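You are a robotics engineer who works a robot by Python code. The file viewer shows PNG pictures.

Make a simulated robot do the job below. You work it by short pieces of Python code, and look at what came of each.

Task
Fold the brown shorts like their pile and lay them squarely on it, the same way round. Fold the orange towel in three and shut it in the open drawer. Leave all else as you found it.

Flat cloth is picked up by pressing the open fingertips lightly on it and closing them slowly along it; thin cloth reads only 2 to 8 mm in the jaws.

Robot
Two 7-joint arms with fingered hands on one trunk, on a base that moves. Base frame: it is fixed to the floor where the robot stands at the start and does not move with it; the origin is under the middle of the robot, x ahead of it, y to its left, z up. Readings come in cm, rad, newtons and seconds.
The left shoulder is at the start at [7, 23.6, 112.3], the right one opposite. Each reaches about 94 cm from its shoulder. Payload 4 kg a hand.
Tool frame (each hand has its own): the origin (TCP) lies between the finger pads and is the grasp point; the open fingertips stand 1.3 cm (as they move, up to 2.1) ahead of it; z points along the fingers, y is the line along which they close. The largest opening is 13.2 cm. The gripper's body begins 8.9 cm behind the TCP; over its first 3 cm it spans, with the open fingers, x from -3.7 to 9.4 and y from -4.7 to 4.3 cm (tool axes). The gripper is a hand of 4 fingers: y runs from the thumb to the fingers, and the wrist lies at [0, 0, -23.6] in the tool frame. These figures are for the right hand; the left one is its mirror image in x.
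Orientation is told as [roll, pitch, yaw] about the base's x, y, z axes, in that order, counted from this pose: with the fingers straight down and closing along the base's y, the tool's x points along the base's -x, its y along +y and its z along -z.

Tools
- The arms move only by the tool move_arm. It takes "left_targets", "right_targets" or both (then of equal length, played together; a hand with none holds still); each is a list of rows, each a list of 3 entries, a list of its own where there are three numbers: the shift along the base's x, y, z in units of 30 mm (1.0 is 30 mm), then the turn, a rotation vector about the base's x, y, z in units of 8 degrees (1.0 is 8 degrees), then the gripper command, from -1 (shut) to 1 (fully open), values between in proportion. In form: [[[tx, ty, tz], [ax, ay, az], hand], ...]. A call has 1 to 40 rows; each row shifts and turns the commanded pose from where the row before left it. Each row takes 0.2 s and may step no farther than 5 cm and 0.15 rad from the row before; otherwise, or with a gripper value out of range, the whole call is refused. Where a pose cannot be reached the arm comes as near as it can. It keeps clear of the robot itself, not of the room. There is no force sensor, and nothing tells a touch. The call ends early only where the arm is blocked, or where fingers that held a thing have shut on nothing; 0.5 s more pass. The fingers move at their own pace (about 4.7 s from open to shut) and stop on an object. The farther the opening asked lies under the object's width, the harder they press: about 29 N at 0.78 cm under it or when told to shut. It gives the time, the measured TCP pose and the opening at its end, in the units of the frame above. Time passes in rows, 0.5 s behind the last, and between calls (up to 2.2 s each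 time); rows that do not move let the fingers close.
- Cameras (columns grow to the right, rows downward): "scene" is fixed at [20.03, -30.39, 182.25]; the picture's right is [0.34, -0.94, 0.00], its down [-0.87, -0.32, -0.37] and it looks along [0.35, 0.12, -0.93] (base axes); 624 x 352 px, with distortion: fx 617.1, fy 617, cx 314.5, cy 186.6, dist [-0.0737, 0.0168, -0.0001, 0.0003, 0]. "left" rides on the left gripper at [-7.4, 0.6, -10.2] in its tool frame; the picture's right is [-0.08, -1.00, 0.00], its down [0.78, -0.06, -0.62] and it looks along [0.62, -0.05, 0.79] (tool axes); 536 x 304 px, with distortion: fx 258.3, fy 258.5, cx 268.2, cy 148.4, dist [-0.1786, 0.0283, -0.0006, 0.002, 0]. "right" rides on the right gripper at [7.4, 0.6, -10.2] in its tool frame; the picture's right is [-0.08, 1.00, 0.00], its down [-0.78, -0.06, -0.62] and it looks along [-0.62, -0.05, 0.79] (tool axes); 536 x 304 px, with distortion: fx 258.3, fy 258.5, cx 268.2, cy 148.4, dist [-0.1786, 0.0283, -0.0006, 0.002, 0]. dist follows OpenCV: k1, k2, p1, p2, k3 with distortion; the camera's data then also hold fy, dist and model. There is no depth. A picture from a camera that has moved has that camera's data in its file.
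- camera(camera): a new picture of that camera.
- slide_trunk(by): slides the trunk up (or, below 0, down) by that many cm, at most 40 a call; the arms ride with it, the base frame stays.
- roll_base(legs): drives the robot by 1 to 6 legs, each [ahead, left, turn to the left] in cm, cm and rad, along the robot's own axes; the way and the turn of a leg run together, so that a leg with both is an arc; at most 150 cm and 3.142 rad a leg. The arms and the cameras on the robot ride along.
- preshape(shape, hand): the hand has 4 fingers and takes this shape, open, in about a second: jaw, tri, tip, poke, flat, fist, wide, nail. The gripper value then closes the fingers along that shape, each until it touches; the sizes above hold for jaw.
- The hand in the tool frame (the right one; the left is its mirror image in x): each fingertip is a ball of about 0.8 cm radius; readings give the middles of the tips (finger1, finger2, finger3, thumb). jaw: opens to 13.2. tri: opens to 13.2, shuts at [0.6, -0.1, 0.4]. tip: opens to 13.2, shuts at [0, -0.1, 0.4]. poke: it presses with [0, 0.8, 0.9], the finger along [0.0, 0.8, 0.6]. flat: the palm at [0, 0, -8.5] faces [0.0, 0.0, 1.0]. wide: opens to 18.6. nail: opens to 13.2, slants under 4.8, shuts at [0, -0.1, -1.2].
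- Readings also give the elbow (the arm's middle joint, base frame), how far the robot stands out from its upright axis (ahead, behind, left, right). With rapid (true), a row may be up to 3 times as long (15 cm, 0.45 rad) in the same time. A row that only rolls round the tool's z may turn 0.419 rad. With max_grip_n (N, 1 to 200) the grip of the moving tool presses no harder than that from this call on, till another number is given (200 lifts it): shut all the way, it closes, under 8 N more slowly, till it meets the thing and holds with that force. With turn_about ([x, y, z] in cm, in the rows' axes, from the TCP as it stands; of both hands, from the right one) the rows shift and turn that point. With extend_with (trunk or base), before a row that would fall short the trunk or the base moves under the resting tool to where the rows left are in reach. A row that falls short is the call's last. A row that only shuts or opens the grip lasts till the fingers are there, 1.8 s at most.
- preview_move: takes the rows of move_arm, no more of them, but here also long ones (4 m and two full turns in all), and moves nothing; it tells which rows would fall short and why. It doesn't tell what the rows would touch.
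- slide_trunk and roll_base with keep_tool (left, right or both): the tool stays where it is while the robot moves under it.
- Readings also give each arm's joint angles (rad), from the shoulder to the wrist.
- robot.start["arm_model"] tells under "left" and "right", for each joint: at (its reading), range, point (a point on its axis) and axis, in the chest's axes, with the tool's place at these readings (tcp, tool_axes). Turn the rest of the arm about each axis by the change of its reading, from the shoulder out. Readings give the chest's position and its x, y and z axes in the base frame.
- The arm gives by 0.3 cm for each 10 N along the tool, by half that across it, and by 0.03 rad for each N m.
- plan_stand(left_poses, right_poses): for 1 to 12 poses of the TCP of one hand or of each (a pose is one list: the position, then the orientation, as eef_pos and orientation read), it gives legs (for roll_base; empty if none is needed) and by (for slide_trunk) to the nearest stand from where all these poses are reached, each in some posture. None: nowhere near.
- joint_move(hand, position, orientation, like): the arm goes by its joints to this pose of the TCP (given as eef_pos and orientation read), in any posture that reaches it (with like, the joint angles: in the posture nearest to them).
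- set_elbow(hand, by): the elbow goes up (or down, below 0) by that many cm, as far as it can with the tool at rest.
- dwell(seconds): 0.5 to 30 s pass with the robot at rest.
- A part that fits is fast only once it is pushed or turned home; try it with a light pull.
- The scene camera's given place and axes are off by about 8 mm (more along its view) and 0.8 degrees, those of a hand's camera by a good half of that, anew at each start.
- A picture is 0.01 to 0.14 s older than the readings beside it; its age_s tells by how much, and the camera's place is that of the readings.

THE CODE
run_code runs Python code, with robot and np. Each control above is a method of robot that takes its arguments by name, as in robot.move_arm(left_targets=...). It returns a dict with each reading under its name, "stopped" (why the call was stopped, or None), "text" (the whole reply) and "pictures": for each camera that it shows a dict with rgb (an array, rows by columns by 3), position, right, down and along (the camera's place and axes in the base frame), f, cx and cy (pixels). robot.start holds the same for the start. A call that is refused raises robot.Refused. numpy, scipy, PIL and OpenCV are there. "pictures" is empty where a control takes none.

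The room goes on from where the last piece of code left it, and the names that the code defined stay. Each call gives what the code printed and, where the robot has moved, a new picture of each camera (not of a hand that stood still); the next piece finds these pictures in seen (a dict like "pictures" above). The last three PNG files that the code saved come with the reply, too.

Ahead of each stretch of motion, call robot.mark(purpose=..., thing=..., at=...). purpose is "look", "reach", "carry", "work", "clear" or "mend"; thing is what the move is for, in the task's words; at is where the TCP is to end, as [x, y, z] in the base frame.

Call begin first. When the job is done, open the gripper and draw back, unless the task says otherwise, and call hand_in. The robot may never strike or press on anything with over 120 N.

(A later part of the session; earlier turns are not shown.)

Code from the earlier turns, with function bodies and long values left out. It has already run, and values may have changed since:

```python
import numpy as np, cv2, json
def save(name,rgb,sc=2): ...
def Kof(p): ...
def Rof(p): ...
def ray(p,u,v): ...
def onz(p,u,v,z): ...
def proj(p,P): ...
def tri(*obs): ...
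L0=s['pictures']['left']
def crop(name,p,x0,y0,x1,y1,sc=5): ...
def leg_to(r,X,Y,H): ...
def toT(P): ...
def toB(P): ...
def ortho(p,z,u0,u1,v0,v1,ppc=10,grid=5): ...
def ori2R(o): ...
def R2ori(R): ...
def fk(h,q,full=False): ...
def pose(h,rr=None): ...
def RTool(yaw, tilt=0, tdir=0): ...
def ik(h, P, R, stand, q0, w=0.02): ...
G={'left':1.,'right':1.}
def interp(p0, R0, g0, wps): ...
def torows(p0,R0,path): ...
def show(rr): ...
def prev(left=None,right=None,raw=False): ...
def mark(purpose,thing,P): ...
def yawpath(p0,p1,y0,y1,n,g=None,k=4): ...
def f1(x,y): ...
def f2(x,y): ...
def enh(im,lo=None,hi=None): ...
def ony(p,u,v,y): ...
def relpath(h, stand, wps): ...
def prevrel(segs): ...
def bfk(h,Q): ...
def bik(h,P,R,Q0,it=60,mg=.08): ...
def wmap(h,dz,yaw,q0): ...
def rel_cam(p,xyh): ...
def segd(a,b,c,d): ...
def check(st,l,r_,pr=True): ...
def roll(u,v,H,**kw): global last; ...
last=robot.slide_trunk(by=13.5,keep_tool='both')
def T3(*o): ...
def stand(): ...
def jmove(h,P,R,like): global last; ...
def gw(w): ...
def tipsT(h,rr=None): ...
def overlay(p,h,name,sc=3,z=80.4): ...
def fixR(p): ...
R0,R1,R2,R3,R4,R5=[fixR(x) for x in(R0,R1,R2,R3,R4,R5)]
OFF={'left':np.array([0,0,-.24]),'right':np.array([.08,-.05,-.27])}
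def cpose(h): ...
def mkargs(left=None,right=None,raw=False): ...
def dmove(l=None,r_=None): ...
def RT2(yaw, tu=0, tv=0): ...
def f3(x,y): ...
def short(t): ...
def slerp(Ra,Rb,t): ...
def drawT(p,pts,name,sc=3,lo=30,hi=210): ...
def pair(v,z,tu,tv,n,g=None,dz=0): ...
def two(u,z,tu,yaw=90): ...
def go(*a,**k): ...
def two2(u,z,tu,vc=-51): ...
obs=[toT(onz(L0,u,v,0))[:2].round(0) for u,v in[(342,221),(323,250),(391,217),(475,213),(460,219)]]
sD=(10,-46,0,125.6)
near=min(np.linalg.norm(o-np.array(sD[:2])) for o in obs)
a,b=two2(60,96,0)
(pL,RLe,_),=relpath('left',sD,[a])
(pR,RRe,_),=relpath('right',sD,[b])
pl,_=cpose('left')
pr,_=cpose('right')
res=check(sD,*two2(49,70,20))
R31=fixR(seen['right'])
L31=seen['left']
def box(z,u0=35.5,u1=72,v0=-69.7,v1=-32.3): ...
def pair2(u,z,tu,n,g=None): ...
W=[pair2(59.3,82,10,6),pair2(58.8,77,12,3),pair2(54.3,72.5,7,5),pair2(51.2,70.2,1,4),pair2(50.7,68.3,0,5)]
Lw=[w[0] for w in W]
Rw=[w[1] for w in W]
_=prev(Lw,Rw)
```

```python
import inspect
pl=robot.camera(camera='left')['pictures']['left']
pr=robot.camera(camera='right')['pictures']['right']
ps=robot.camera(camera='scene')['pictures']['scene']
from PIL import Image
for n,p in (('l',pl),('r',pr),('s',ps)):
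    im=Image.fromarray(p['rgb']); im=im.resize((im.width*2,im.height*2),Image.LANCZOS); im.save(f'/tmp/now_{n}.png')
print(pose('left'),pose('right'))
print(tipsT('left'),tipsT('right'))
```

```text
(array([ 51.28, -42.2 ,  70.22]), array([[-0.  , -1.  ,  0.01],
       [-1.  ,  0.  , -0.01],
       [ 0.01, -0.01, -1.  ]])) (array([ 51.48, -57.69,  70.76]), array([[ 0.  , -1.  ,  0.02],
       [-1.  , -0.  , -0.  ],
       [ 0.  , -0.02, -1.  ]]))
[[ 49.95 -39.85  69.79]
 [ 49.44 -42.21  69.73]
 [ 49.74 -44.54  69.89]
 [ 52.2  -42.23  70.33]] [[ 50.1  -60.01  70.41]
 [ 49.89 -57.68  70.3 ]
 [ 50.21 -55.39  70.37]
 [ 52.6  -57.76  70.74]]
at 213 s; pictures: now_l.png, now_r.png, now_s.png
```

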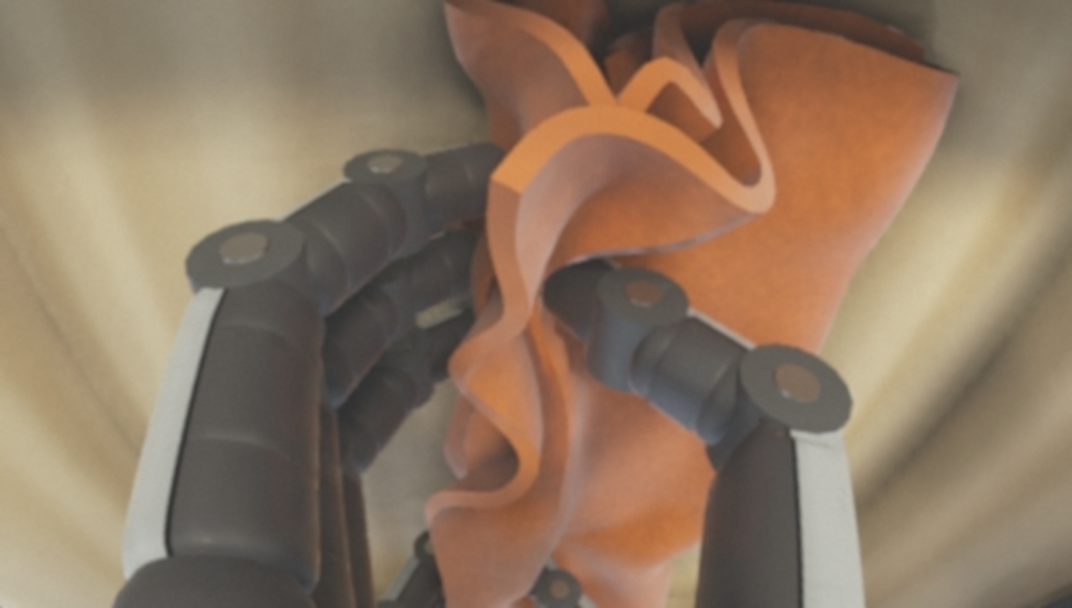

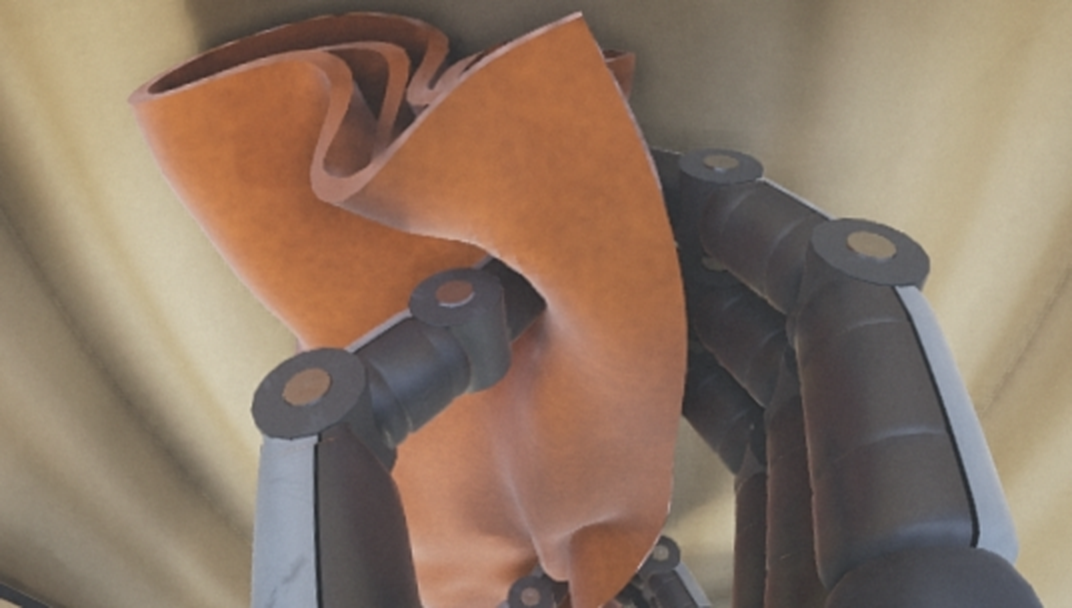

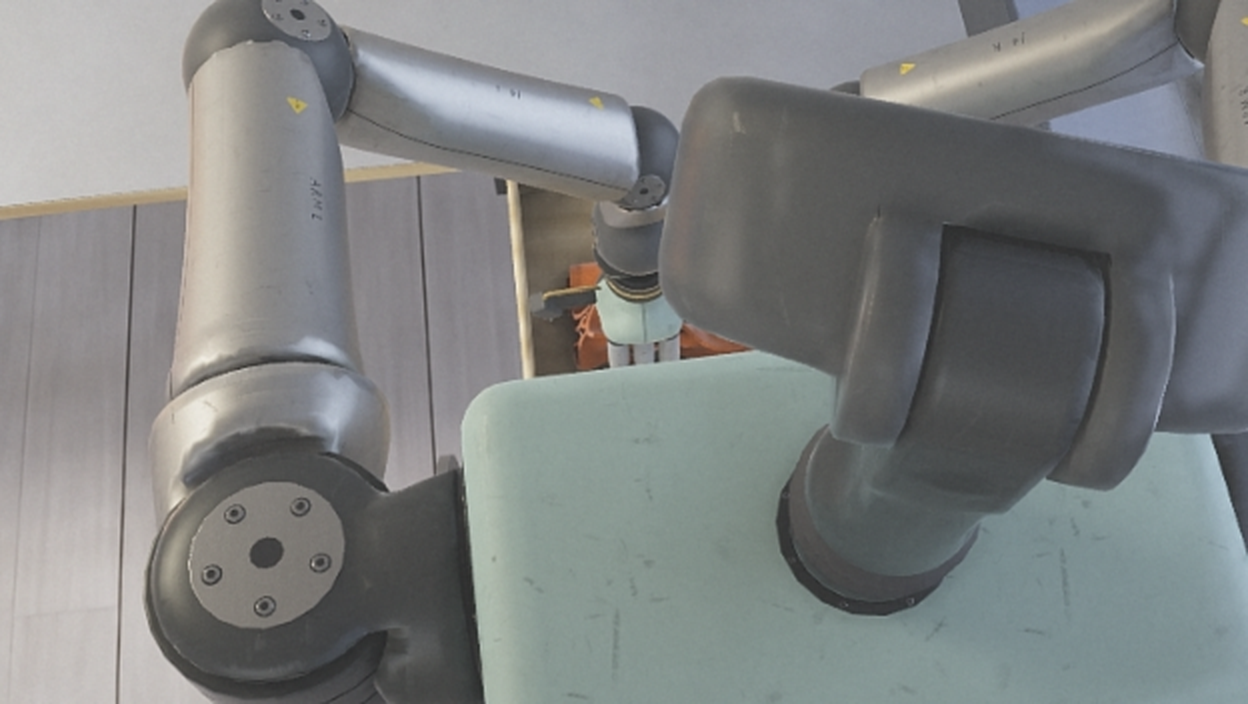

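```python
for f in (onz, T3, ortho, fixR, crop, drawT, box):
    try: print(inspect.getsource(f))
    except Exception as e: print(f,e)
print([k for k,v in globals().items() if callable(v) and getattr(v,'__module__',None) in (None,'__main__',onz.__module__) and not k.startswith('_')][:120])
im=Image.fromarray(ps['rgb'][70:200,230:390]).resize((160*7,130*7),Image.LANCZOS); im.save('/tmp/sc_crop.png')
```

```text
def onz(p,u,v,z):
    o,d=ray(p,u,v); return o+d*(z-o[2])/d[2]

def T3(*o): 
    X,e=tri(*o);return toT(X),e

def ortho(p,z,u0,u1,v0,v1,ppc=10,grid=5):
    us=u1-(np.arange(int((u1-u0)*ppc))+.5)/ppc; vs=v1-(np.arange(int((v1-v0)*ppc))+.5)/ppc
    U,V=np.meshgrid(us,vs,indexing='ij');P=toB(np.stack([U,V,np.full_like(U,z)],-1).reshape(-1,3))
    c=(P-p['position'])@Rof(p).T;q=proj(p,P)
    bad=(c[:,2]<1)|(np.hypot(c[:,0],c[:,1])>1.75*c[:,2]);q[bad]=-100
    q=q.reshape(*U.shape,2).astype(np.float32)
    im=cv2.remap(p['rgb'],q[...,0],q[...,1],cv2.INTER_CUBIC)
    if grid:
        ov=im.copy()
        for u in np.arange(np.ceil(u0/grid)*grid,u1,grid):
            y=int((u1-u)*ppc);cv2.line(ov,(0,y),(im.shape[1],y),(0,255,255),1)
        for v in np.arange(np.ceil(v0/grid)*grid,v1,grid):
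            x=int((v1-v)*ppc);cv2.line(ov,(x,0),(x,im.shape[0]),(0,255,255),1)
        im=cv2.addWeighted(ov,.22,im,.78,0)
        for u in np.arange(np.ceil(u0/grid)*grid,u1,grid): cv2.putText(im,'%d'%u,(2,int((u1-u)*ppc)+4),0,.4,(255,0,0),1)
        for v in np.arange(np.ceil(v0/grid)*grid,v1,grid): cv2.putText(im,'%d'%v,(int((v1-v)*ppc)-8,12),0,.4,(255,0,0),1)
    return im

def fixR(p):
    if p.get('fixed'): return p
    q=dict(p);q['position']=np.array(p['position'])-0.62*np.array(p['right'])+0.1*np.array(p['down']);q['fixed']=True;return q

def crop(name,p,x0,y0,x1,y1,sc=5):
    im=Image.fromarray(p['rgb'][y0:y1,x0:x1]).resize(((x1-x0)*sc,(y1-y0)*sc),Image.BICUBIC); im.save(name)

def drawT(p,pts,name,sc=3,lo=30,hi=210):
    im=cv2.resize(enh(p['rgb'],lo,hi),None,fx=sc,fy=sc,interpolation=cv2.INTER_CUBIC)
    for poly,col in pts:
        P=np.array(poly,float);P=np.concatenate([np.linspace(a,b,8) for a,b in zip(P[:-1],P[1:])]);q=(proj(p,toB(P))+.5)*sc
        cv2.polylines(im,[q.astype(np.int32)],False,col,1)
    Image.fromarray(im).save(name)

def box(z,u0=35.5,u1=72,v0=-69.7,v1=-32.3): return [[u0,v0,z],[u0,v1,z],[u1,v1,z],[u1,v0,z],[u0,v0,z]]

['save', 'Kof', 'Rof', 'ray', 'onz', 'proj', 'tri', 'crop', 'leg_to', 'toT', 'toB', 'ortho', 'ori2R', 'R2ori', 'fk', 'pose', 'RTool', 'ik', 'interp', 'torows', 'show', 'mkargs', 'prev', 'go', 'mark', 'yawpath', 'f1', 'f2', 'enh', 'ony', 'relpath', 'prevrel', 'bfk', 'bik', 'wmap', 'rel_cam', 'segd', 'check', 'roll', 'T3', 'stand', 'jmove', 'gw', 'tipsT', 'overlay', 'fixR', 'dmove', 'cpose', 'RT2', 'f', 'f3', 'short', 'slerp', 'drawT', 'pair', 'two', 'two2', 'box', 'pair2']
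at 213 s; pictures: sc_crop.png
```

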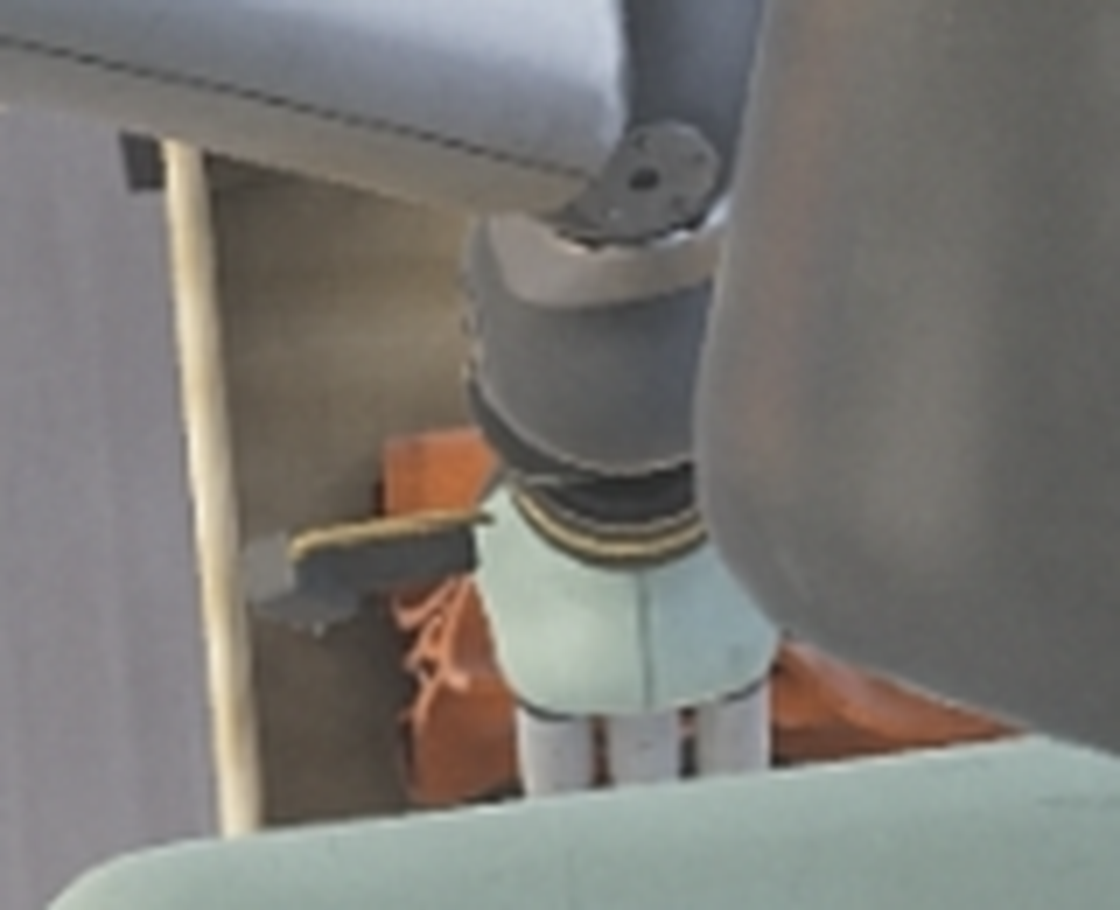

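```python
print('far-left', T3((ps,230+385/7-.5,70+440/7-.5),(pl,957/2,72/2)))
print('near-left', T3((ps,230+415/7-.5,70+805/7-.5),(pl,447/2,3/2)))
for z in (67,68,69,70):
    print(z, toT(onz(pl,957/2,72/2,z)), toT(onz(fixR(pr),130/2,100/2,z)), toT(onz(ps,230+385/7-.5,70+440/7-.5,z)),toT(onz(ps,230+415/7-.5,70+805/7-.5,z)))
print(last['text'])
```

```text
far-left (array([ 62.23, -36.35,  67.74]), [0.03, 0.03])
near-left (array([ 49.35, -36.12,  70.77]), [0.03, 0.03])
67 [ 62.89 -36.46  67.  ] [ 64.46 -62.45  67.  ] [ 62.61 -36.33  67.  ] [ 50.86 -36.09  67.  ]
68 [ 61.98 -36.34  68.  ] [ 63.53 -62.63  68.  ] [ 62.1  -36.32  68.  ] [ 50.46 -36.09  68.  ]
69 [ 61.06 -36.22  69.  ] [ 62.59 -62.81  69.  ] [ 61.6  -36.32  69.  ] [ 50.06 -36.09  69.  ]
70 [ 60.15 -36.1   70.  ] [ 61.66 -62.99  70.  ] [ 61.09 -36.32  70.  ] [ 49.66 -36.09  70.  ]
t: 213.0
left_eef_pos: [64.64, -15.22, 70.22]
left_orientation: [-0.007, 0.007, 2.028]
left_grip_width: 1.83
left_shape: jaw
left_fingertips: [[-2.35, 1.33, 0.4], [0.01, 1.84, 0.48], [2.34, 1.54, 0.34], [0.04, -0.92, -0.1]]
left_joint angles: [1.408, 0.148, -2.199, 1.662, -0.923, -0.225, -0.099]
left_elbow: [54.11, 5.1, 118.71]
right_eef_pos: [71.66, -29.04, 70.76]
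right_orientation: [-0.016, 0.002, 2.033]
right_grip_width: 1.67
right_shape: jaw
right_fingertips: [[2.31, 1.39, 0.33], [-0.02, 1.59, 0.43], [-2.31, 1.26, 0.37], [0.07, -1.12, 0.04]]
right_joint angles: [1.398, 0.415, -2.173, 1.805, -0.939, -0.318, -0.215]
right_elbow: [80.72, -50.3, 118.69]
left joints allow a turn about the tool's z of: [3.142, -3.491]
right joints allow a turn about the tool's z of: [3.491, -2.967]
trunk travel left (down, up): [-74.1, 19.9]
robot x, y, heading: [29.86, -36.85, 0.479]
stands out: [49.0, 29.0, 33.0, 43.0]
chest position: [30.14, -36.85, 126.07]
chest axes: [[0.8875, 0.4607, -0.0033], [-0.4607, 0.8875, 0.0], [0.0029, 0.0015, 1.0]]
stopped in row 23 (right hand): the arm was blocked; the commanded pose is now the measured one
at 213 s; pictures: none, as the robot has not moved
```

```python
print(G,OFF,gw(7))
w=[([-0.4,0,-0.2],gw(2.6),2),([-2.7,0,-0.6],gw(7.0),10),([-2.7,0,-0.6],gw(7.0),1)]
Lw,Rw=dmove(w,w)
_=prev(Lw,Rw); print('every row' in _['text'])
mark('clear','orange towel',Rw[-1][0])
rr=go(Lw,Rw)
print(tipsT('left'),tipsT('right'))
```

```text
{'left': -1.0, 'right': -1.0} {'left': array([0., 0., 0.]), 'right': array([0., 0., 0.])} 0.06060606060606055
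every row is in reach
left fingertips at the last pose, as now bent (base frame): [[59.9, -14.8, 68.9], [60.4, -17.1, 68.8], [61.8, -19.0, 68.9], [62.9, -15.9, 69.4]]
right fingertips at the last pose, as now bent (base frame): [[68.8, -33.0, 69.4], [67.6, -31.0, 69.3], [66.9, -28.9, 69.4], [70.1, -29.8, 69.8]]
True
left aim-measured [-0.22  0.08 -0.42]
right aim-measured [-0.03 -0.08 -0.41]
t 216.2 stopped None
left [ 48.8  -42.28  70.04] ori [-2.29  0.63 90.  ] w 7.01 q [ 1.39  0.15 -2.21  1.74 -0.93 -0.32 -0.04] elb [ 50.61 -19.23 118.11]
   tips [[-2.28, 4.34, 0.6], [0.05, 4.21, 0.42], [2.37, 4.12, 0.44], [0.02, -4.69, 0.29]]
right [ 48.81 -57.62  70.57] ori [-1.78 -0.52 90.11] w 6.17 q [ 1.37  0.43 -2.18  1.87 -0.93 -0.4  -0.17] elb [ 49.84 -81.24 118.11]
   tips [[2.42, 3.39, 0.49], [0.01, 3.42, 0.38], [-2.27, 3.78, 0.35], [0.06, -4.35, 0.28]]
base [ 10.53 -46.25] 1.2 chest z 126.2
[[ 44.49 -40.01  69.24]
 [ 44.61 -42.33  69.45]
 [ 44.7  -44.65  69.46]
 [ 53.5  -42.3   69.94]] [[ 45.44 -60.04  69.95]
 [ 45.4  -57.63  70.08]
 [ 45.03 -55.35  70.12]
 [ 53.16 -57.67  70.42]]
at 216 s; pictures: scene, right, left
```

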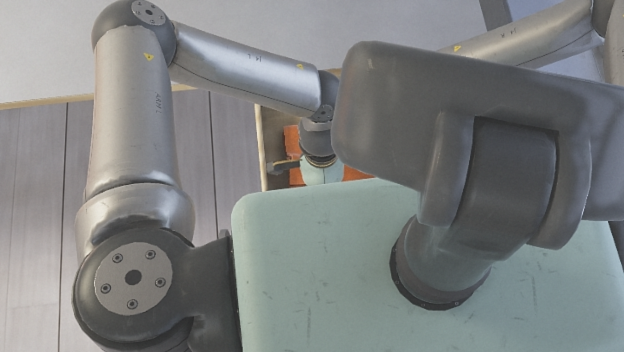

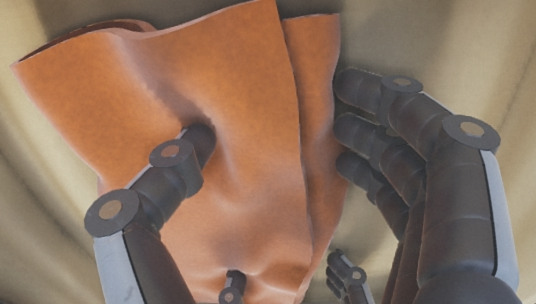

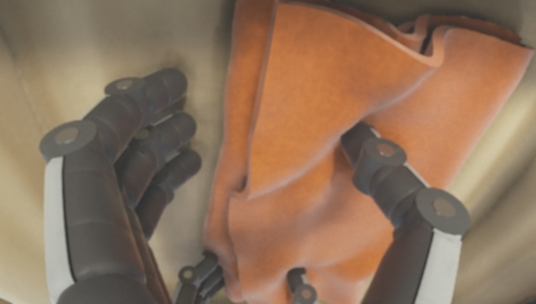

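```python
print(last['t'] if 't' in last else None, pose('left')[0], pose('right')[0], G, OFF)
pl=seen['left'];pr=fixR(seen['right']);ps=seen['scene']
save('/tmp/l.png',pl['rgb'],2.4);save('/tmp/r.png',pr['rgb'],2.4)
a=ortho(pl,68.3,38,70,-70,-30,16,5);b=ortho(pr,68.6,38,70,-70,-30,16,5)
Image.fromarray(np.hstack([a,b])).save('/tmp/o.png')
```

```text
216.2 [ 48.8  -42.28  70.04] [ 48.81 -57.62  70.57] {'left': 0.06060606060606055, 'right': 0.06060606060606055} {'left': array([ 0.  ,  0.  , -0.42]), 'right': array([ 0.  ,  0.  , -0.41])}
at 216 s; pictures: l.png, r.png, o.png
```

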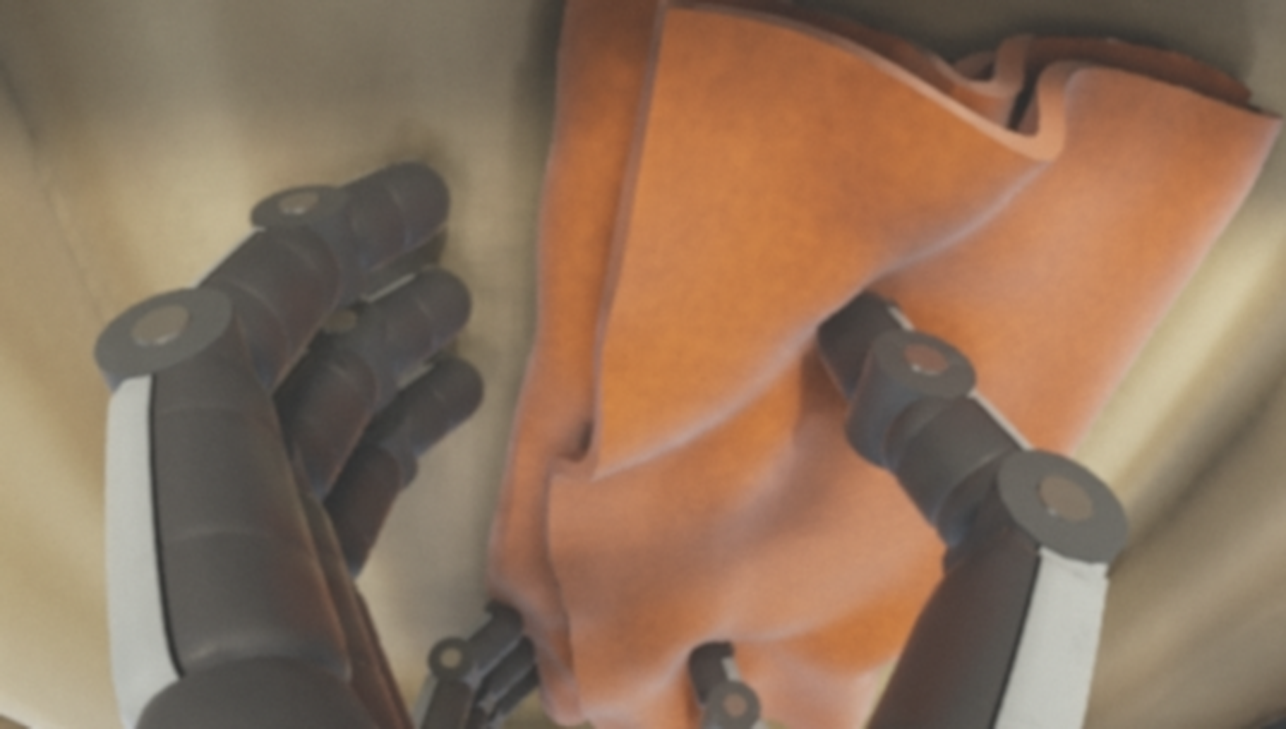

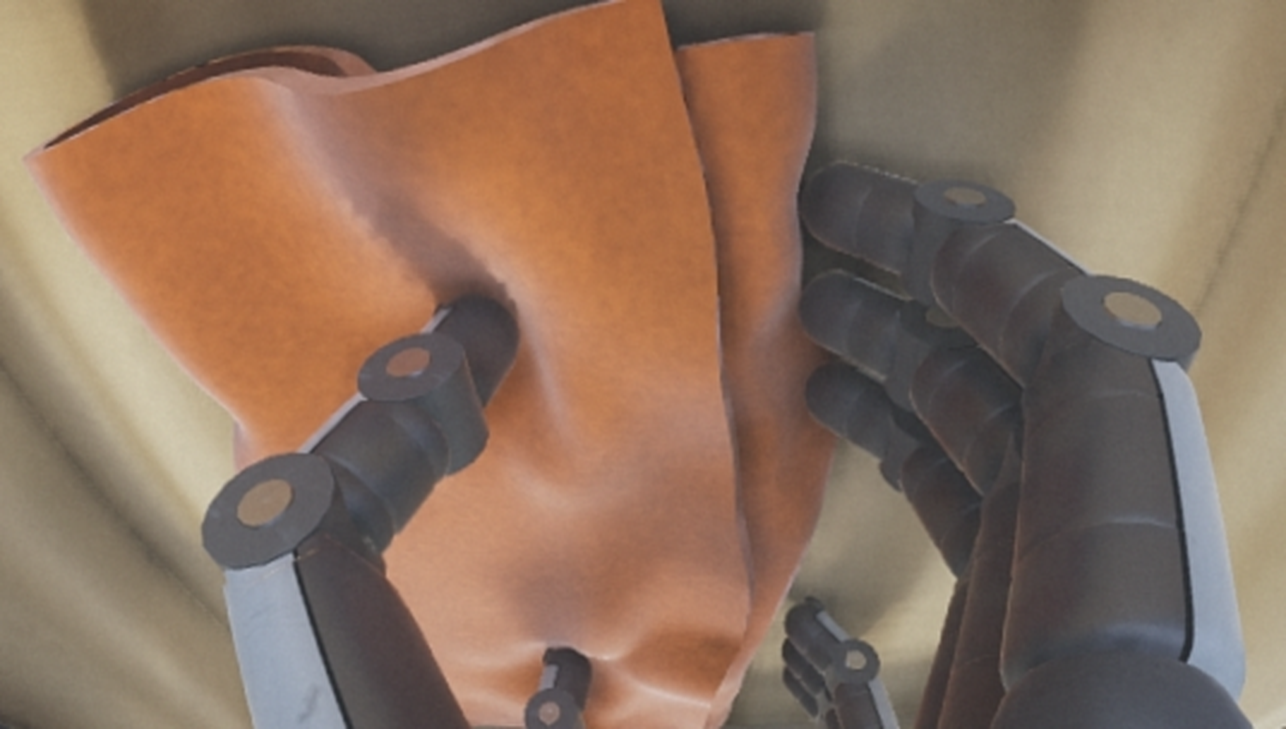

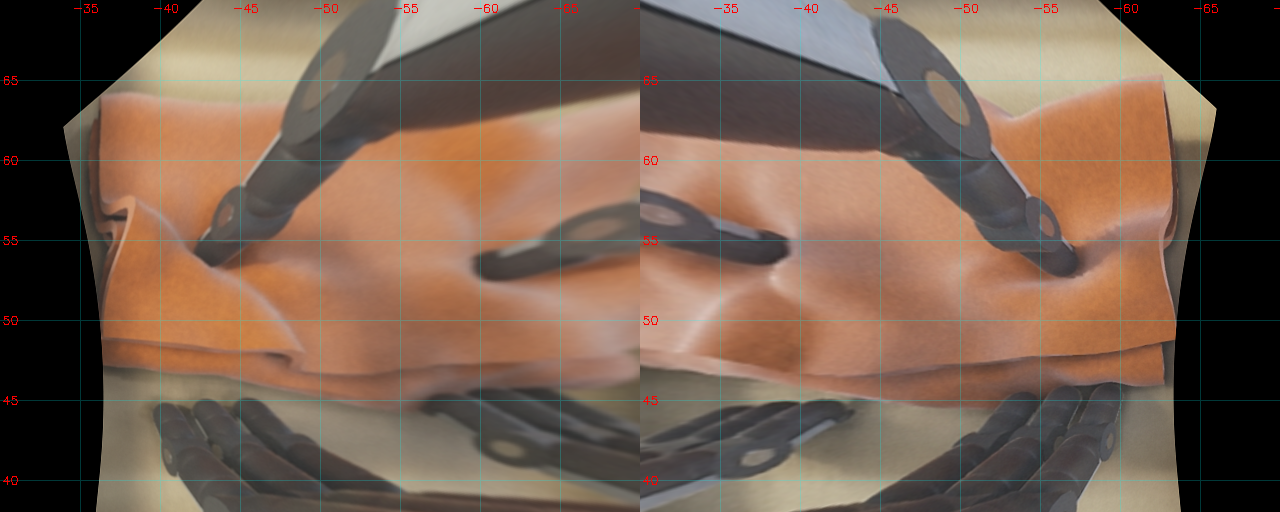

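```python
w=[([0.2,0,1.5],None,2),([0.6,0,8.0],None,4)]
Lw,Rw=dmove(w,w)
_=prev(Lw,Rw); print('every row' in _['text'])
mark('clear','orange towel',Rw[-1][0])
rr=go(Lw,Rw)
```

```text
every row is in reach
left fingertips at the last pose, as now bent (base frame): [[57.6, -16.0, 76.7], [58.8, -17.9, 76.7], [59.9, -20.0, 76.8], [66.8, -14.0, 77.0]]
right fingertips at the last pose, as now bent (base frame): [[67.8, -33.6, 77.2], [66.7, -31.6, 77.3], [65.4, -29.6, 77.3], [73.3, -28.3, 77.6]]
True
left aim-measured [ 0.27 -0.24  0.38]
right aim-measured [0.25 0.24 0.31]
t 218.7 stopped None
left [ 49.13 -42.04  77.24] ori [-0.63  0.4  90.  ] w 6.91 q [ 1.52  0.2  -2.11  1.89 -1.05 -0.23  0.05] elb [ 51.23 -17.52 122.89]
   tips [[-2.28, 4.34, 0.6], [-0.11, 4.31, 0.51], [2.37, 4.12, 0.44], [-0.04, -4.49, 0.28]]
right [ 49.16 -57.86  77.85] ori [-0.92  0.23 90.28] w 6.94 q [ 1.52  0.47 -2.12  2.03 -1.07 -0.3  -0.05] elb [ 50.21 -82.31 123.1 ]
   tips [[2.3, 4.35, 0.48], [-0.08, 4.17, 0.5], [-2.35, 4.27, 0.53], [0.04, -4.49, 0.34]]
base [ 10.52 -46.26] 1.2 chest z 126.25
at 219 s; pictures: scene, right, left
```

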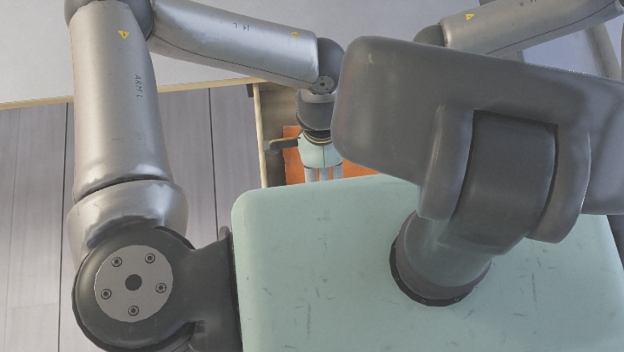

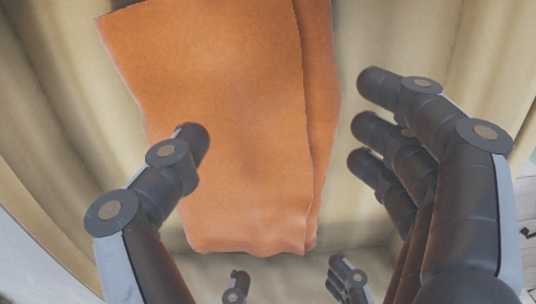

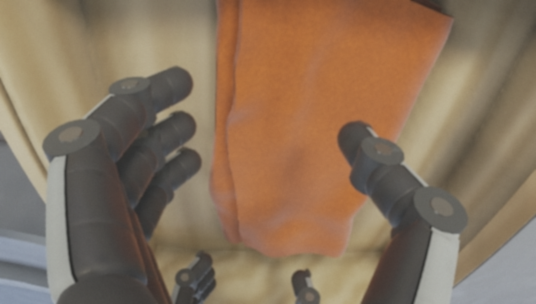

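```python
pl=seen['left'];pr=fixR(seen['right']);ps=seen['scene']
save('/tmp/l.png',enh(pl['rgb'],30,210),2.4);save('/tmp/r.png',enh(pr['rgb'],30,210),2.4)
a=ortho(pl,68.3,30,74,-72,-28,14,5);b=ortho(pr,68.6,30,74,-72,-28,14,5)
Image.fromarray(np.hstack([a,b])).save('/tmp/o.png')
```

```text
at 219 s; pictures: l.png, r.png, o.png
```

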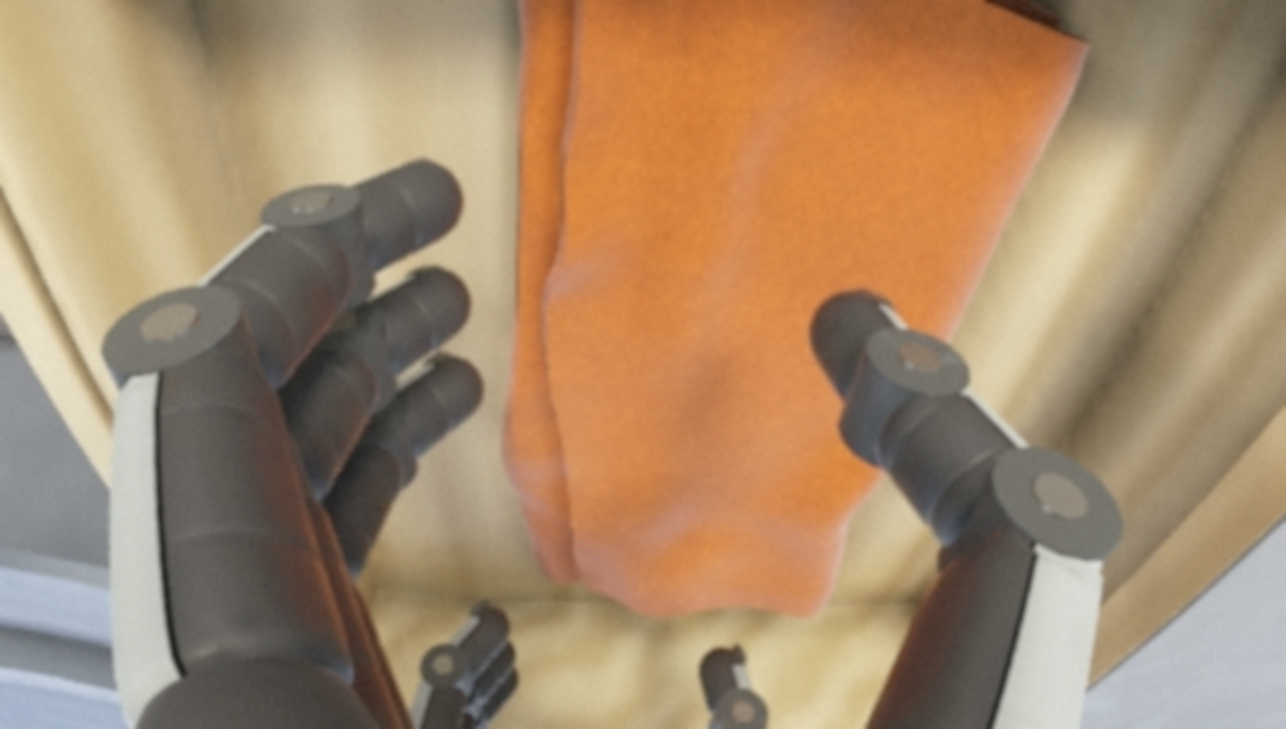

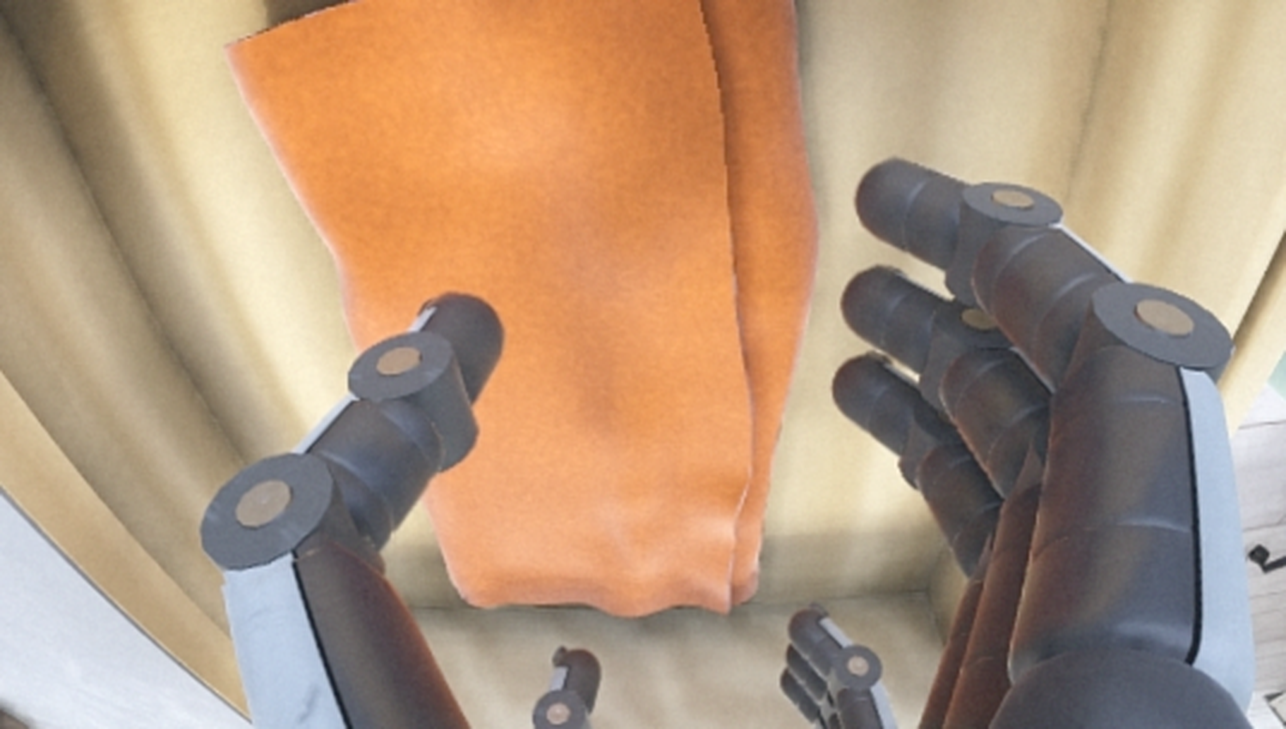

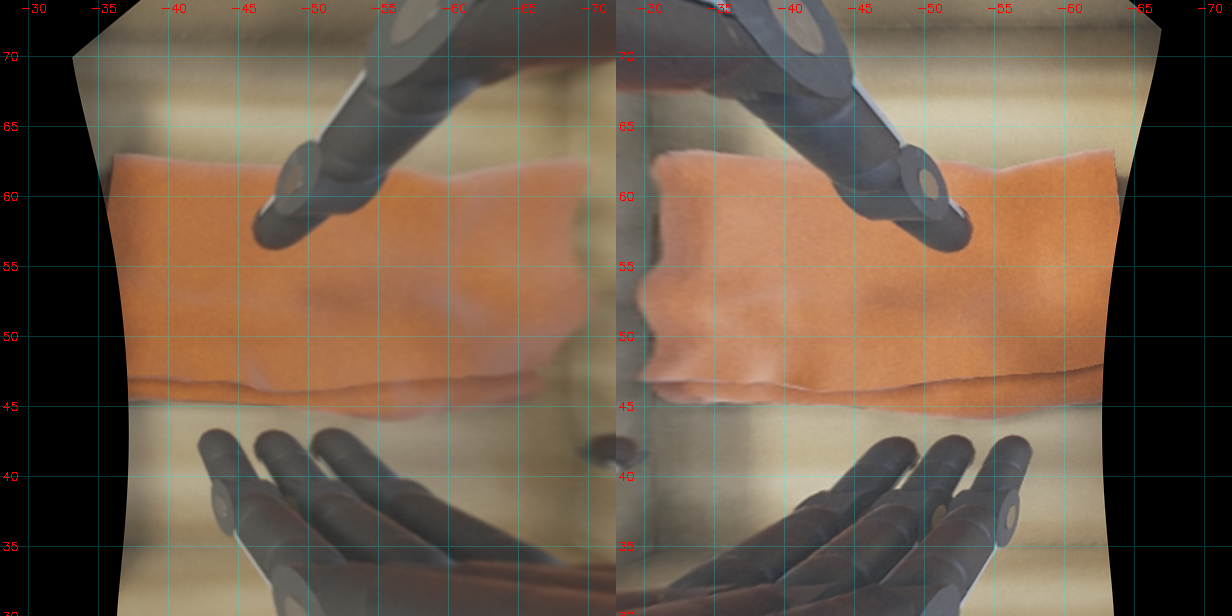

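```python
k=2.4
print('far-left',T3((pl,1085/k,45/k),(pr,467/k,598/k)))
print('far-right',T3((pr,227/k,45/k),(pl,822/k,612/k)))
print('crest L', toT(onz(pr,640/k,617/k,71.5)),toT(onz(pr,640/k,617/k,73)))
print('floor corner', toT(onz(pr,930/k,592/k,68.5)),toT(onz(pr,930/k,592/k,67)), toT(onz(pl,365/k,595/k,68.5)),toT(onz(pl,365/k,595/k,67)))
print(stand())
```

```text
far-left (array([ 60.95, -36.01,  71.04]), [0.12, 0.12])
far-right (array([ 60.65, -63.78,  71.59]), [0.29, 0.29])
crest L [ 51.79 -34.69  71.5 ] [ 51.55 -37.44  73.  ]
floor corner [ 34.13 -30.27  68.5 ] [ 32.98 -27.6   67.  ] [ 34.19 -69.61  68.5 ] [ 33.04 -72.4   67.  ]
(np.float64(10.52), np.float64(-46.26), 1.24, 126.25)
at 219 s; pictures: none, as the robot has not moved
```

```python
for ub,cz in ((-8,126.25),(-10,126.25),(-8,116),(-10,112)):
    st=(ub,-46.26,1.24,cz)
    Lh=([ub+38.6,-41,86],RT2(90,0,0))
    segs=[(st,Lh,([ub+38.6,-58,86],RT2(90,0,0))),
          (st,([ub+38,-25,95],RT2(90,10,0)),([26,-65,78],RT2(90,45,0))),
          (st,([ub+38,-22,98],RT2(90,10,0)),([28,-66,72],RT2(90,60,0))),
          (st,([ub+38,-22,98],RT2(90,10,0)),([48,-66,72],RT2(90,62,0))),
          (st,([ub+38,-22,98],RT2(90,10,0)),([69,-66,72],RT2(90,65,0)))]
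    print(st,short(prevrel(segs)))
    for s in segs[2:]: check(*s)
```

```text
(-8, -46.26, 1.24, 126.25) right hand would fall short: row 2, 3, 4, 5 (row 2: joint 3, 5 at its end (1 is at the shoulder); short by 2.9 cm and 0.209 rad; a
(-8, -46.26, 1.24, 126.25)  l rel [ 39.  23. -28.] q [ 1.93  0.97 -1.88  2.43 -1.39 -0.03 -0.15] e 1.1 | r rel [ 36. -21. -54.] q [ 1.    0.4  -2.49  1.93 -1.12 -1.93  0.43] e 0.2 | gap 45
(-8, -46.26, 1.24, 126.25)  l rel [ 39.  23. -28.] q [ 1.93  0.97 -1.88  2.43 -1.39 -0.03 -0.15] e 1.1 | r rel [ 56. -21. -54.] q [ 0.54  0.73 -1.69  1.62  0.89 -0.74 -2.14] e 0.0 | gap 47
(-8, -46.26, 1.24, 126.25)  l rel [ 39.  23. -28.] q [ 1.93  0.97 -1.88  2.43 -1.39 -0.03 -0.15] e 1.1 | r rel [ 77. -21. -54.] q [ 0.82  0.42 -1.66  0.9   0.39 -0.5  -1.67] e 0.0 | gap 47
(-10, -46.26, 1.24, 126.25) right hand would fall short: row 2, 3, 4, 5 (row 2: joint 3, 5 at its end (1 is at the shoulder); short by 2.3 cm and 0.175 rad; a
(-10, -46.26, 1.24, 126.25)  l rel [ 39.  23. -28.] q [ 1.93  0.97 -1.88  2.43 -1.39 -0.03 -0.15] e 1.1 | r rel [ 38. -21. -54.] q [ 1.02  0.38 -2.49  1.9  -1.19 -1.89  0.5 ] e 0.0 | gap 44
(-10, -46.26, 1.24, 126.25)  l rel [ 39.  23. -28.] q [ 1.93  0.97 -1.88  2.43 -1.39 -0.03 -0.15] e 1.1 | r rel [ 58. -21. -54.] q [ 0.59  0.72 -1.7   1.58  0.83 -0.74 -2.07] e 0.0 | gap 46
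(-10, -46.26, 1.24, 126.25)  l rel [ 39.  23. -28.] q [ 1.93  0.97 -1.88  2.43 -1.39 -0.03 -0.15] e 1.1 | r rel [ 79. -21. -54.] q [ 0.84  0.36 -1.65  0.78  0.35 -0.44 -1.63] e 0.0 | gap 47
(-8, -46.26, 1.24, 116) right hand would fall short: row 2, 3, 4, 5 (row 2: joint 4, 5 at its end (1 is at the shoulder); short by 7.8 cm and 0.541 rad; a
(-8, -46.26, 1.24, 116)  l rel [ 39.  23. -18.] q [ 2.34  0.94 -1.95  2.43 -1.39  0.33 -0.14] e 1.0 | r rel [ 36. -21. -44.] q [ 1.24  0.56 -2.49  2.32 -0.87 -1.93  0.06] e 0.9 | gap 47
(-8, -46.26, 1.24, 116)  l rel [ 39.  23. -18.] q [ 2.34  0.94 -1.95  2.43 -1.39  0.33 -0.14] e 1.0 | r rel [ 56. -21. -44.] q [ 1.41  0.22 -2.49  1.89 -1.39 -1.5   0.99] e 9.5 | gap 37
(-8, -46.26, 1.24, 116)  l rel [ 39.  23. -18.] q [ 2.34  0.94 -1.95  2.43 -1.39  0.33 -0.14] e 1.0 | r rel [ 77. -21. -44.] q [ 0.98  0.63 -1.66  1.32  0.27 -0.71 -1.66] e 0.0 | gap 47
(-10, -46.26, 1.24, 112) right hand would fall short: row 2, 3, 4, 5 (row 2: joint 4, 5 at its end (1 is at the shoulder); short by 7.8 cm and 0.559 rad; a
(-10, -46.26, 1.24, 112)  l rel [ 39.  23. -14.] q [ 2.48  0.94 -1.96  2.43 -1.39  0.44 -0.14] e 0.4 | r rel [ 38. -21. -40.] q [ 1.21  0.72 -2.29  2.42 -1.03 -1.93 -0.  ] e 0.0 | gap 47
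(-10, -46.26, 1.24, 112)  l rel [ 39.  23. -14.] q [ 2.48  0.94 -1.96  2.43 -1.39  0.44 -0.14] e 0.4 | r rel [ 58. -21. -40.] q [ 0.82  0.92 -1.76  2.02  0.82 -1.01 -2.16] e 0.0 | gap 46
(-10, -46.26, 1.24, 112)  l rel [ 39.  23. -14.] q [ 2.48  0.94 -1.96  2.43 -1.39  0.44 -0.14] e 0.4 | r rel [ 79. -21. -40.] q [ 1.06  0.65 -1.65  1.35  0.16 -0.73 -1.6 ] e 0.0 | gap 47
at 219 s; pictures: scene
```

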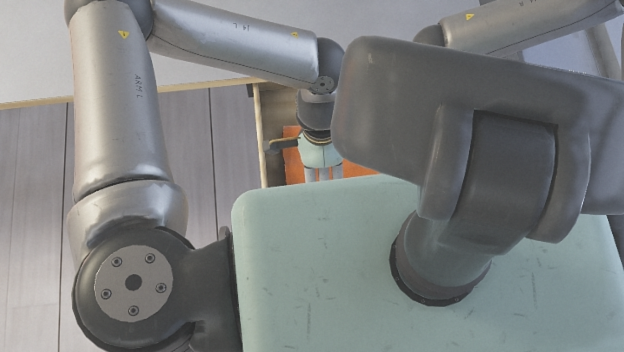

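```python
import io,contextlib
for ub,cz,t0,t1,yw,tv in ((-10,126.25,30,45,90,0),(-13,126.25,30,45,90,0),(-13,126.25,35,50,100,8),(-15,126.25,35,50,90,0),(-12,126.25,30,45,110,12)):
    st=(ub,-46.26,1.24,cz)
    Lh=([ub+38.6,-41,86],RT2(90,0,0));L2=([ub+40,-26,90],RT2(90,0,0))
    segs=[(st,Lh,([ub+38.6,-58,86],RT2(90,0,0))),
          (st,L2,([23,-55,78],RT2(yw,t0*.7,tv))),
          (st,L2,([24.5,-54,71],RT2(yw,t0,tv))),
          (st,L2,([44,-54,71],RT2(yw,(t0+t1)/2,tv))),
          (st,L2,([64,-54,71],RT2(yw,t1,tv)))]
    print(st,t0,t1,yw,tv,short(prevrel(segs)))
    for s in segs[2:]: check(*s)
```

```text
(-10, -46.26, 1.24, 126.25) 30 45 90 0 every row is in reach
(-10, -46.26, 1.24, 126.25)  l rel [ 40.  19. -36.] q [ 1.8   0.74 -2.04  2.19 -1.22 -0.04 -0.18] e 0.0 | r rel [ 34.  -8. -55.] q [ 0.77  0.54 -1.77  2.03 -0.98 -1.39 -0.41] e 0.0 | gap 31
(-10, -46.26, 1.24, 126.25)  l rel [ 40.  19. -36.] q [ 1.8   0.74 -2.04  2.19 -1.22 -0.04 -0.18] e 0.0 | r rel [ 54.  -9. -55.] q [ 0.95  0.53 -1.77  1.68 -0.43 -1.09 -1.  ] e 0.0 | gap 28
(-10, -46.26, 1.24, 126.25)  l rel [ 40.  19. -36.] q [ 1.8   0.74 -2.04  2.19 -1.22 -0.04 -0.18] e 0.0 | r rel [ 74.  -9. -55.] q [ 0.98  0.26 -1.64  0.97 -0.23 -0.69 -1.34] e 0.0 | gap 33
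(-13, -46.26, 1.24, 126.25) 30 45 90 0 every row is in reach
(-13, -46.26, 1.24, 126.25)  l rel [ 40.  19. -36.] q [ 1.8   0.74 -2.04  2.19 -1.22 -0.04 -0.18] e 0.0 | r rel [ 37.  -9. -55.] q [ 0.83  0.55 -1.77  1.99 -0.91 -1.32 -0.48] e 0.0 | gap 30
(-13, -46.26, 1.24, 126.25)  l rel [ 40.  19. -36.] q [ 1.8   0.74 -2.04  2.19 -1.22 -0.04 -0.18] e 0.0 | r rel [ 57.  -9. -55.] q [ 0.95  0.51 -1.72  1.6  -0.45 -1.03 -1.04] e 0.0 | gap 28
(-13, -46.26, 1.24, 126.25)  l rel [ 40.  19. -36.] q [ 1.8   0.74 -2.04  2.19 -1.22 -0.04 -0.18] e 0.0 | r rel [ 77.  -9. -55.] q [ 0.99  0.18 -1.61  0.77 -0.24 -0.59 -1.38] e 0.0 | gap 35
(-13, -46.26, 1.24, 126.25) 35 50 100 8 every row is in reach
(-13, -46.26, 1.24, 126.25)  l rel [ 40.  19. -36.] q [ 1.8   0.74 -2.04  2.19 -1.22 -0.04 -0.18] e 0.0 | r rel [ 37.  -9. -55.] q [ 1.12  0.52 -2.38  2.06  0.16 -1.25 -1.16] e 0.0 | gap 32
(-13, -46.26, 1.24, 126.25)  l rel [ 40.  19. -36.] q [ 1.8   0.74 -2.04  2.19 -1.22 -0.04 -0.18] e 0.0 | r rel [ 57.  -9. -55.] q [ 0.85  0.6  -1.73  1.65  0.   -0.92 -1.55] e 0.0 | gap 31
(-13, -46.26, 1.24, 126.25)  l rel [ 40.  19. -36.] q [ 1.8   0.74 -2.04  2.19 -1.22 -0.04 -0.18] e 0.0 | r rel [ 77.  -9. -55.] q [ 0.94  0.26 -1.63  0.85 -0.05 -0.48 -1.58] e 0.0 | gap 36
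(-15, -46.26, 1.24, 126.25) 35 50 90 0 every row is in reach
(-15, -46.26, 1.24, 126.25)  l rel [ 40.  19. -36.] q [ 1.8   0.74 -2.04  2.19 -1.22 -0.04 -0.18] e 0.0 | r rel [ 39.  -9. -55.] q [ 0.99  0.49 -2.    1.97 -0.74 -1.33 -0.45] e 0.0 | gap 30
(-15, -46.26, 1.24, 126.25)  l rel [ 40.  19. -36.] q [ 1.8   0.74 -2.04  2.19 -1.22 -0.04 -0.18] e 0.0 | r rel [ 59.  -9. -55.] q [ 0.96  0.49 -1.79  1.56 -0.22 -1.04 -1.17] e 0.0 | gap 28
(-15, -46.26, 1.24, 126.25)  l rel [ 40.  19. -36.] q [ 1.8   0.74 -2.04  2.19 -1.22 -0.04 -0.18] e 0.0 | r rel [ 79.  -9. -55.] q [ 0.96  0.12 -1.62  0.65 -0.1  -0.54 -1.46] e 0.0 | gap 35
(-12, -46.26, 1.24, 126.25) 30 45 110 12 every row is in reach
(-12, -46.26, 1.24, 126.25)  l rel [ 40.  19. -36.] q [ 1.8   0.74 -2.04  2.19 -1.22 -0.04 -0.18] e 0.0 | r rel [ 36.  -9. -55.] q [ 0.67  0.79 -1.84  2.08  0.19 -1.09 -1.84] e 0.0 | gap 33
(-12, -46.26, 1.24, 126.25)  l rel [ 40.  19. -36.] q [ 1.8   0.74 -2.04  2.19 -1.22 -0.04 -0.18] e 0.0 | r rel [ 56.  -9. -55.] q [ 0.85  0.65 -1.67  1.67 -0.17 -0.82 -1.61] e 0.0 | gap 32
(-12, -46.26, 1.24, 126.25)  l rel [ 40.  19. -36.] q [ 1.8   0.74 -2.04  2.19 -1.22 -0.04 -0.18] e 0.0 | r rel [ 76.  -9. -55.] q [ 0.98  0.3  -1.63  0.9  -0.16 -0.41 -1.67] e 0.0 | gap 38
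at 219 s; pictures: scene
```

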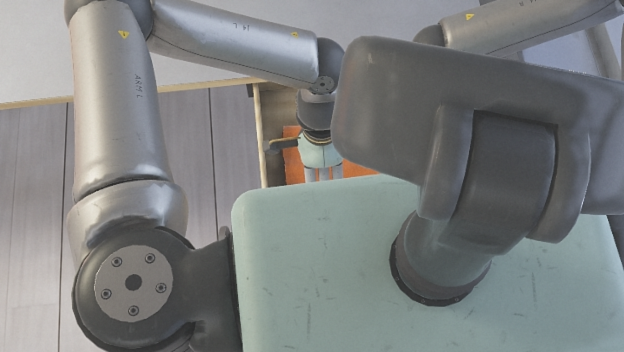

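```python
Lw=[([49.3,-41.5,81.5],None,None,2),([50,-35,87],None,None,3),([50.5,-26,89],RT2(90,0,0),None,4)]
Rw=[([49.2,-57.6,81],None,gw(6),2),([48,-56.5,84],RT2(90,5,0),gw(4.6),3),([46.5,-55,85],RT2(90,12,0),gw(2.7),4)]
_=prev(Lw,Rw); ok='every row' in _['text']; print(ok)
if ok:
    mark('clear','orange towel',Rw[-1][0])
    rr=go(Lw,Rw)
    mark('reach','drawer',[25,-55.4,85])
    rr=roll(-11,-46.7,1.24)
```

```text
every row is in reach
left fingertips at the last pose, as now bent (base frame): [[51.9, -0.9, 88.5], [52.9, -3.0, 88.5], [54.0, -5.0, 88.5], [60.8, 0.9, 88.7]]
right fingertips at the last pose, as now bent (base frame): [[63.3, -32.6, 83.6], [62.4, -30.5, 83.6], [61.3, -28.4, 83.6], [70.0, -26.7, 85.6]]
True
left aim-measured [-0.05  0.   -0.08]
right aim-measured [-0.01 -0.13  0.06]
t 221.7 stopped None
left [ 50.55 -26.    89.08] ori [-0.11  0.   90.  ] w 6.91 q [ 1.84  0.72 -2.12  2.21 -1.16 -0.05 -0.17] elb [ 43.69  -1.1  132.1 ]
   tips [[-2.28, 4.34, 0.6], [-0.11, 4.31, 0.51], [2.37, 4.12, 0.44], [-0.04, -4.49, 0.28]]
right [ 46.51 -54.87  84.94] ori [-11.69  -0.29  90.  ] w 2.51 q [ 1.64  0.34 -2.06  2.31 -1.24 -0.45  0.38] elb [ 51.75 -78.06 127.2 ]
   tips [[2.25, 2.07, 0.47], [-0.04, 2.15, 0.61], [-2.3, 2.14, 0.64], [0.05, -2.29, 0.36]]
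base [ 10.52 -46.26] 1.2 chest z 126.19
leg [-21.52   0.02  -0.  ]
t 224.0 stopped None
left [ 29.14 -26.32  89.06] ori [ 0.17  0.   90.28] w 6.91 q [ 1.84  0.72 -2.12  2.21 -1.16 -0.05 -0.17] elb [ 22.23  -1.45 131.99]
   tips [[-2.28, 4.34, 0.6], [-0.11, 4.31, 0.51], [2.37, 4.12, 0.44], [-0.04, -4.49, 0.28]]
right [ 25.26 -55.21  84.96] ori [-11.69  -0.29  90.17] w 2.57 q [ 1.64  0.34 -2.06  2.31 -1.24 -0.45  0.38] elb [ 30.55 -78.35 127.2 ]
   tips [[2.25, 2.07, 0.47], [-0.04, 2.15, 0.61], [-2.3, 2.14, 0.64], [0.05, -2.29, 0.36]]
base [-11.01 -46.61] 1.6 chest z 126.2
at 224 s; pictures: scene, right, left
```

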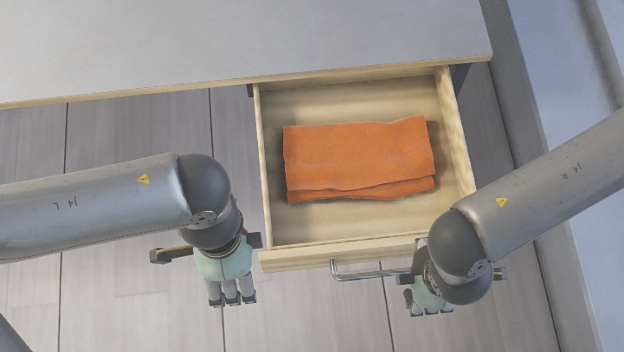

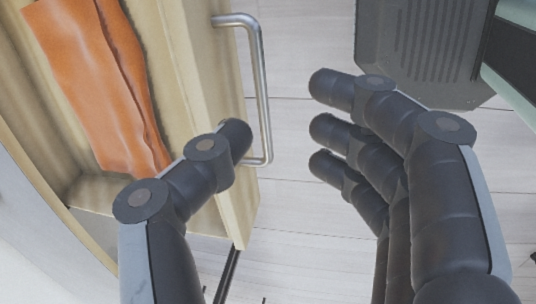

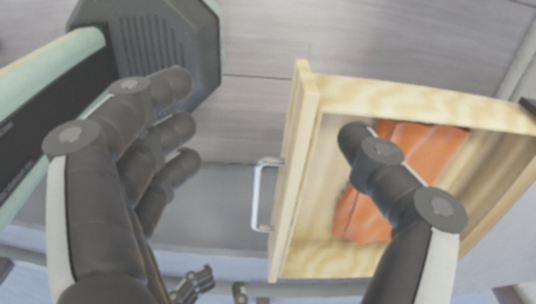

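```python
pl=seen['left'];pr=fixR(seen['right']);ps=seen['scene']
crop('/tmp/s.png',ps,230,40,510,300,4)
crop('/tmp/r.png',pr,170,0,330,270,4)
crop('/tmp/l.png',pl,220,40,400,300,4)
```

```text
at 224 s; pictures: s.png, r.png, l.png
```

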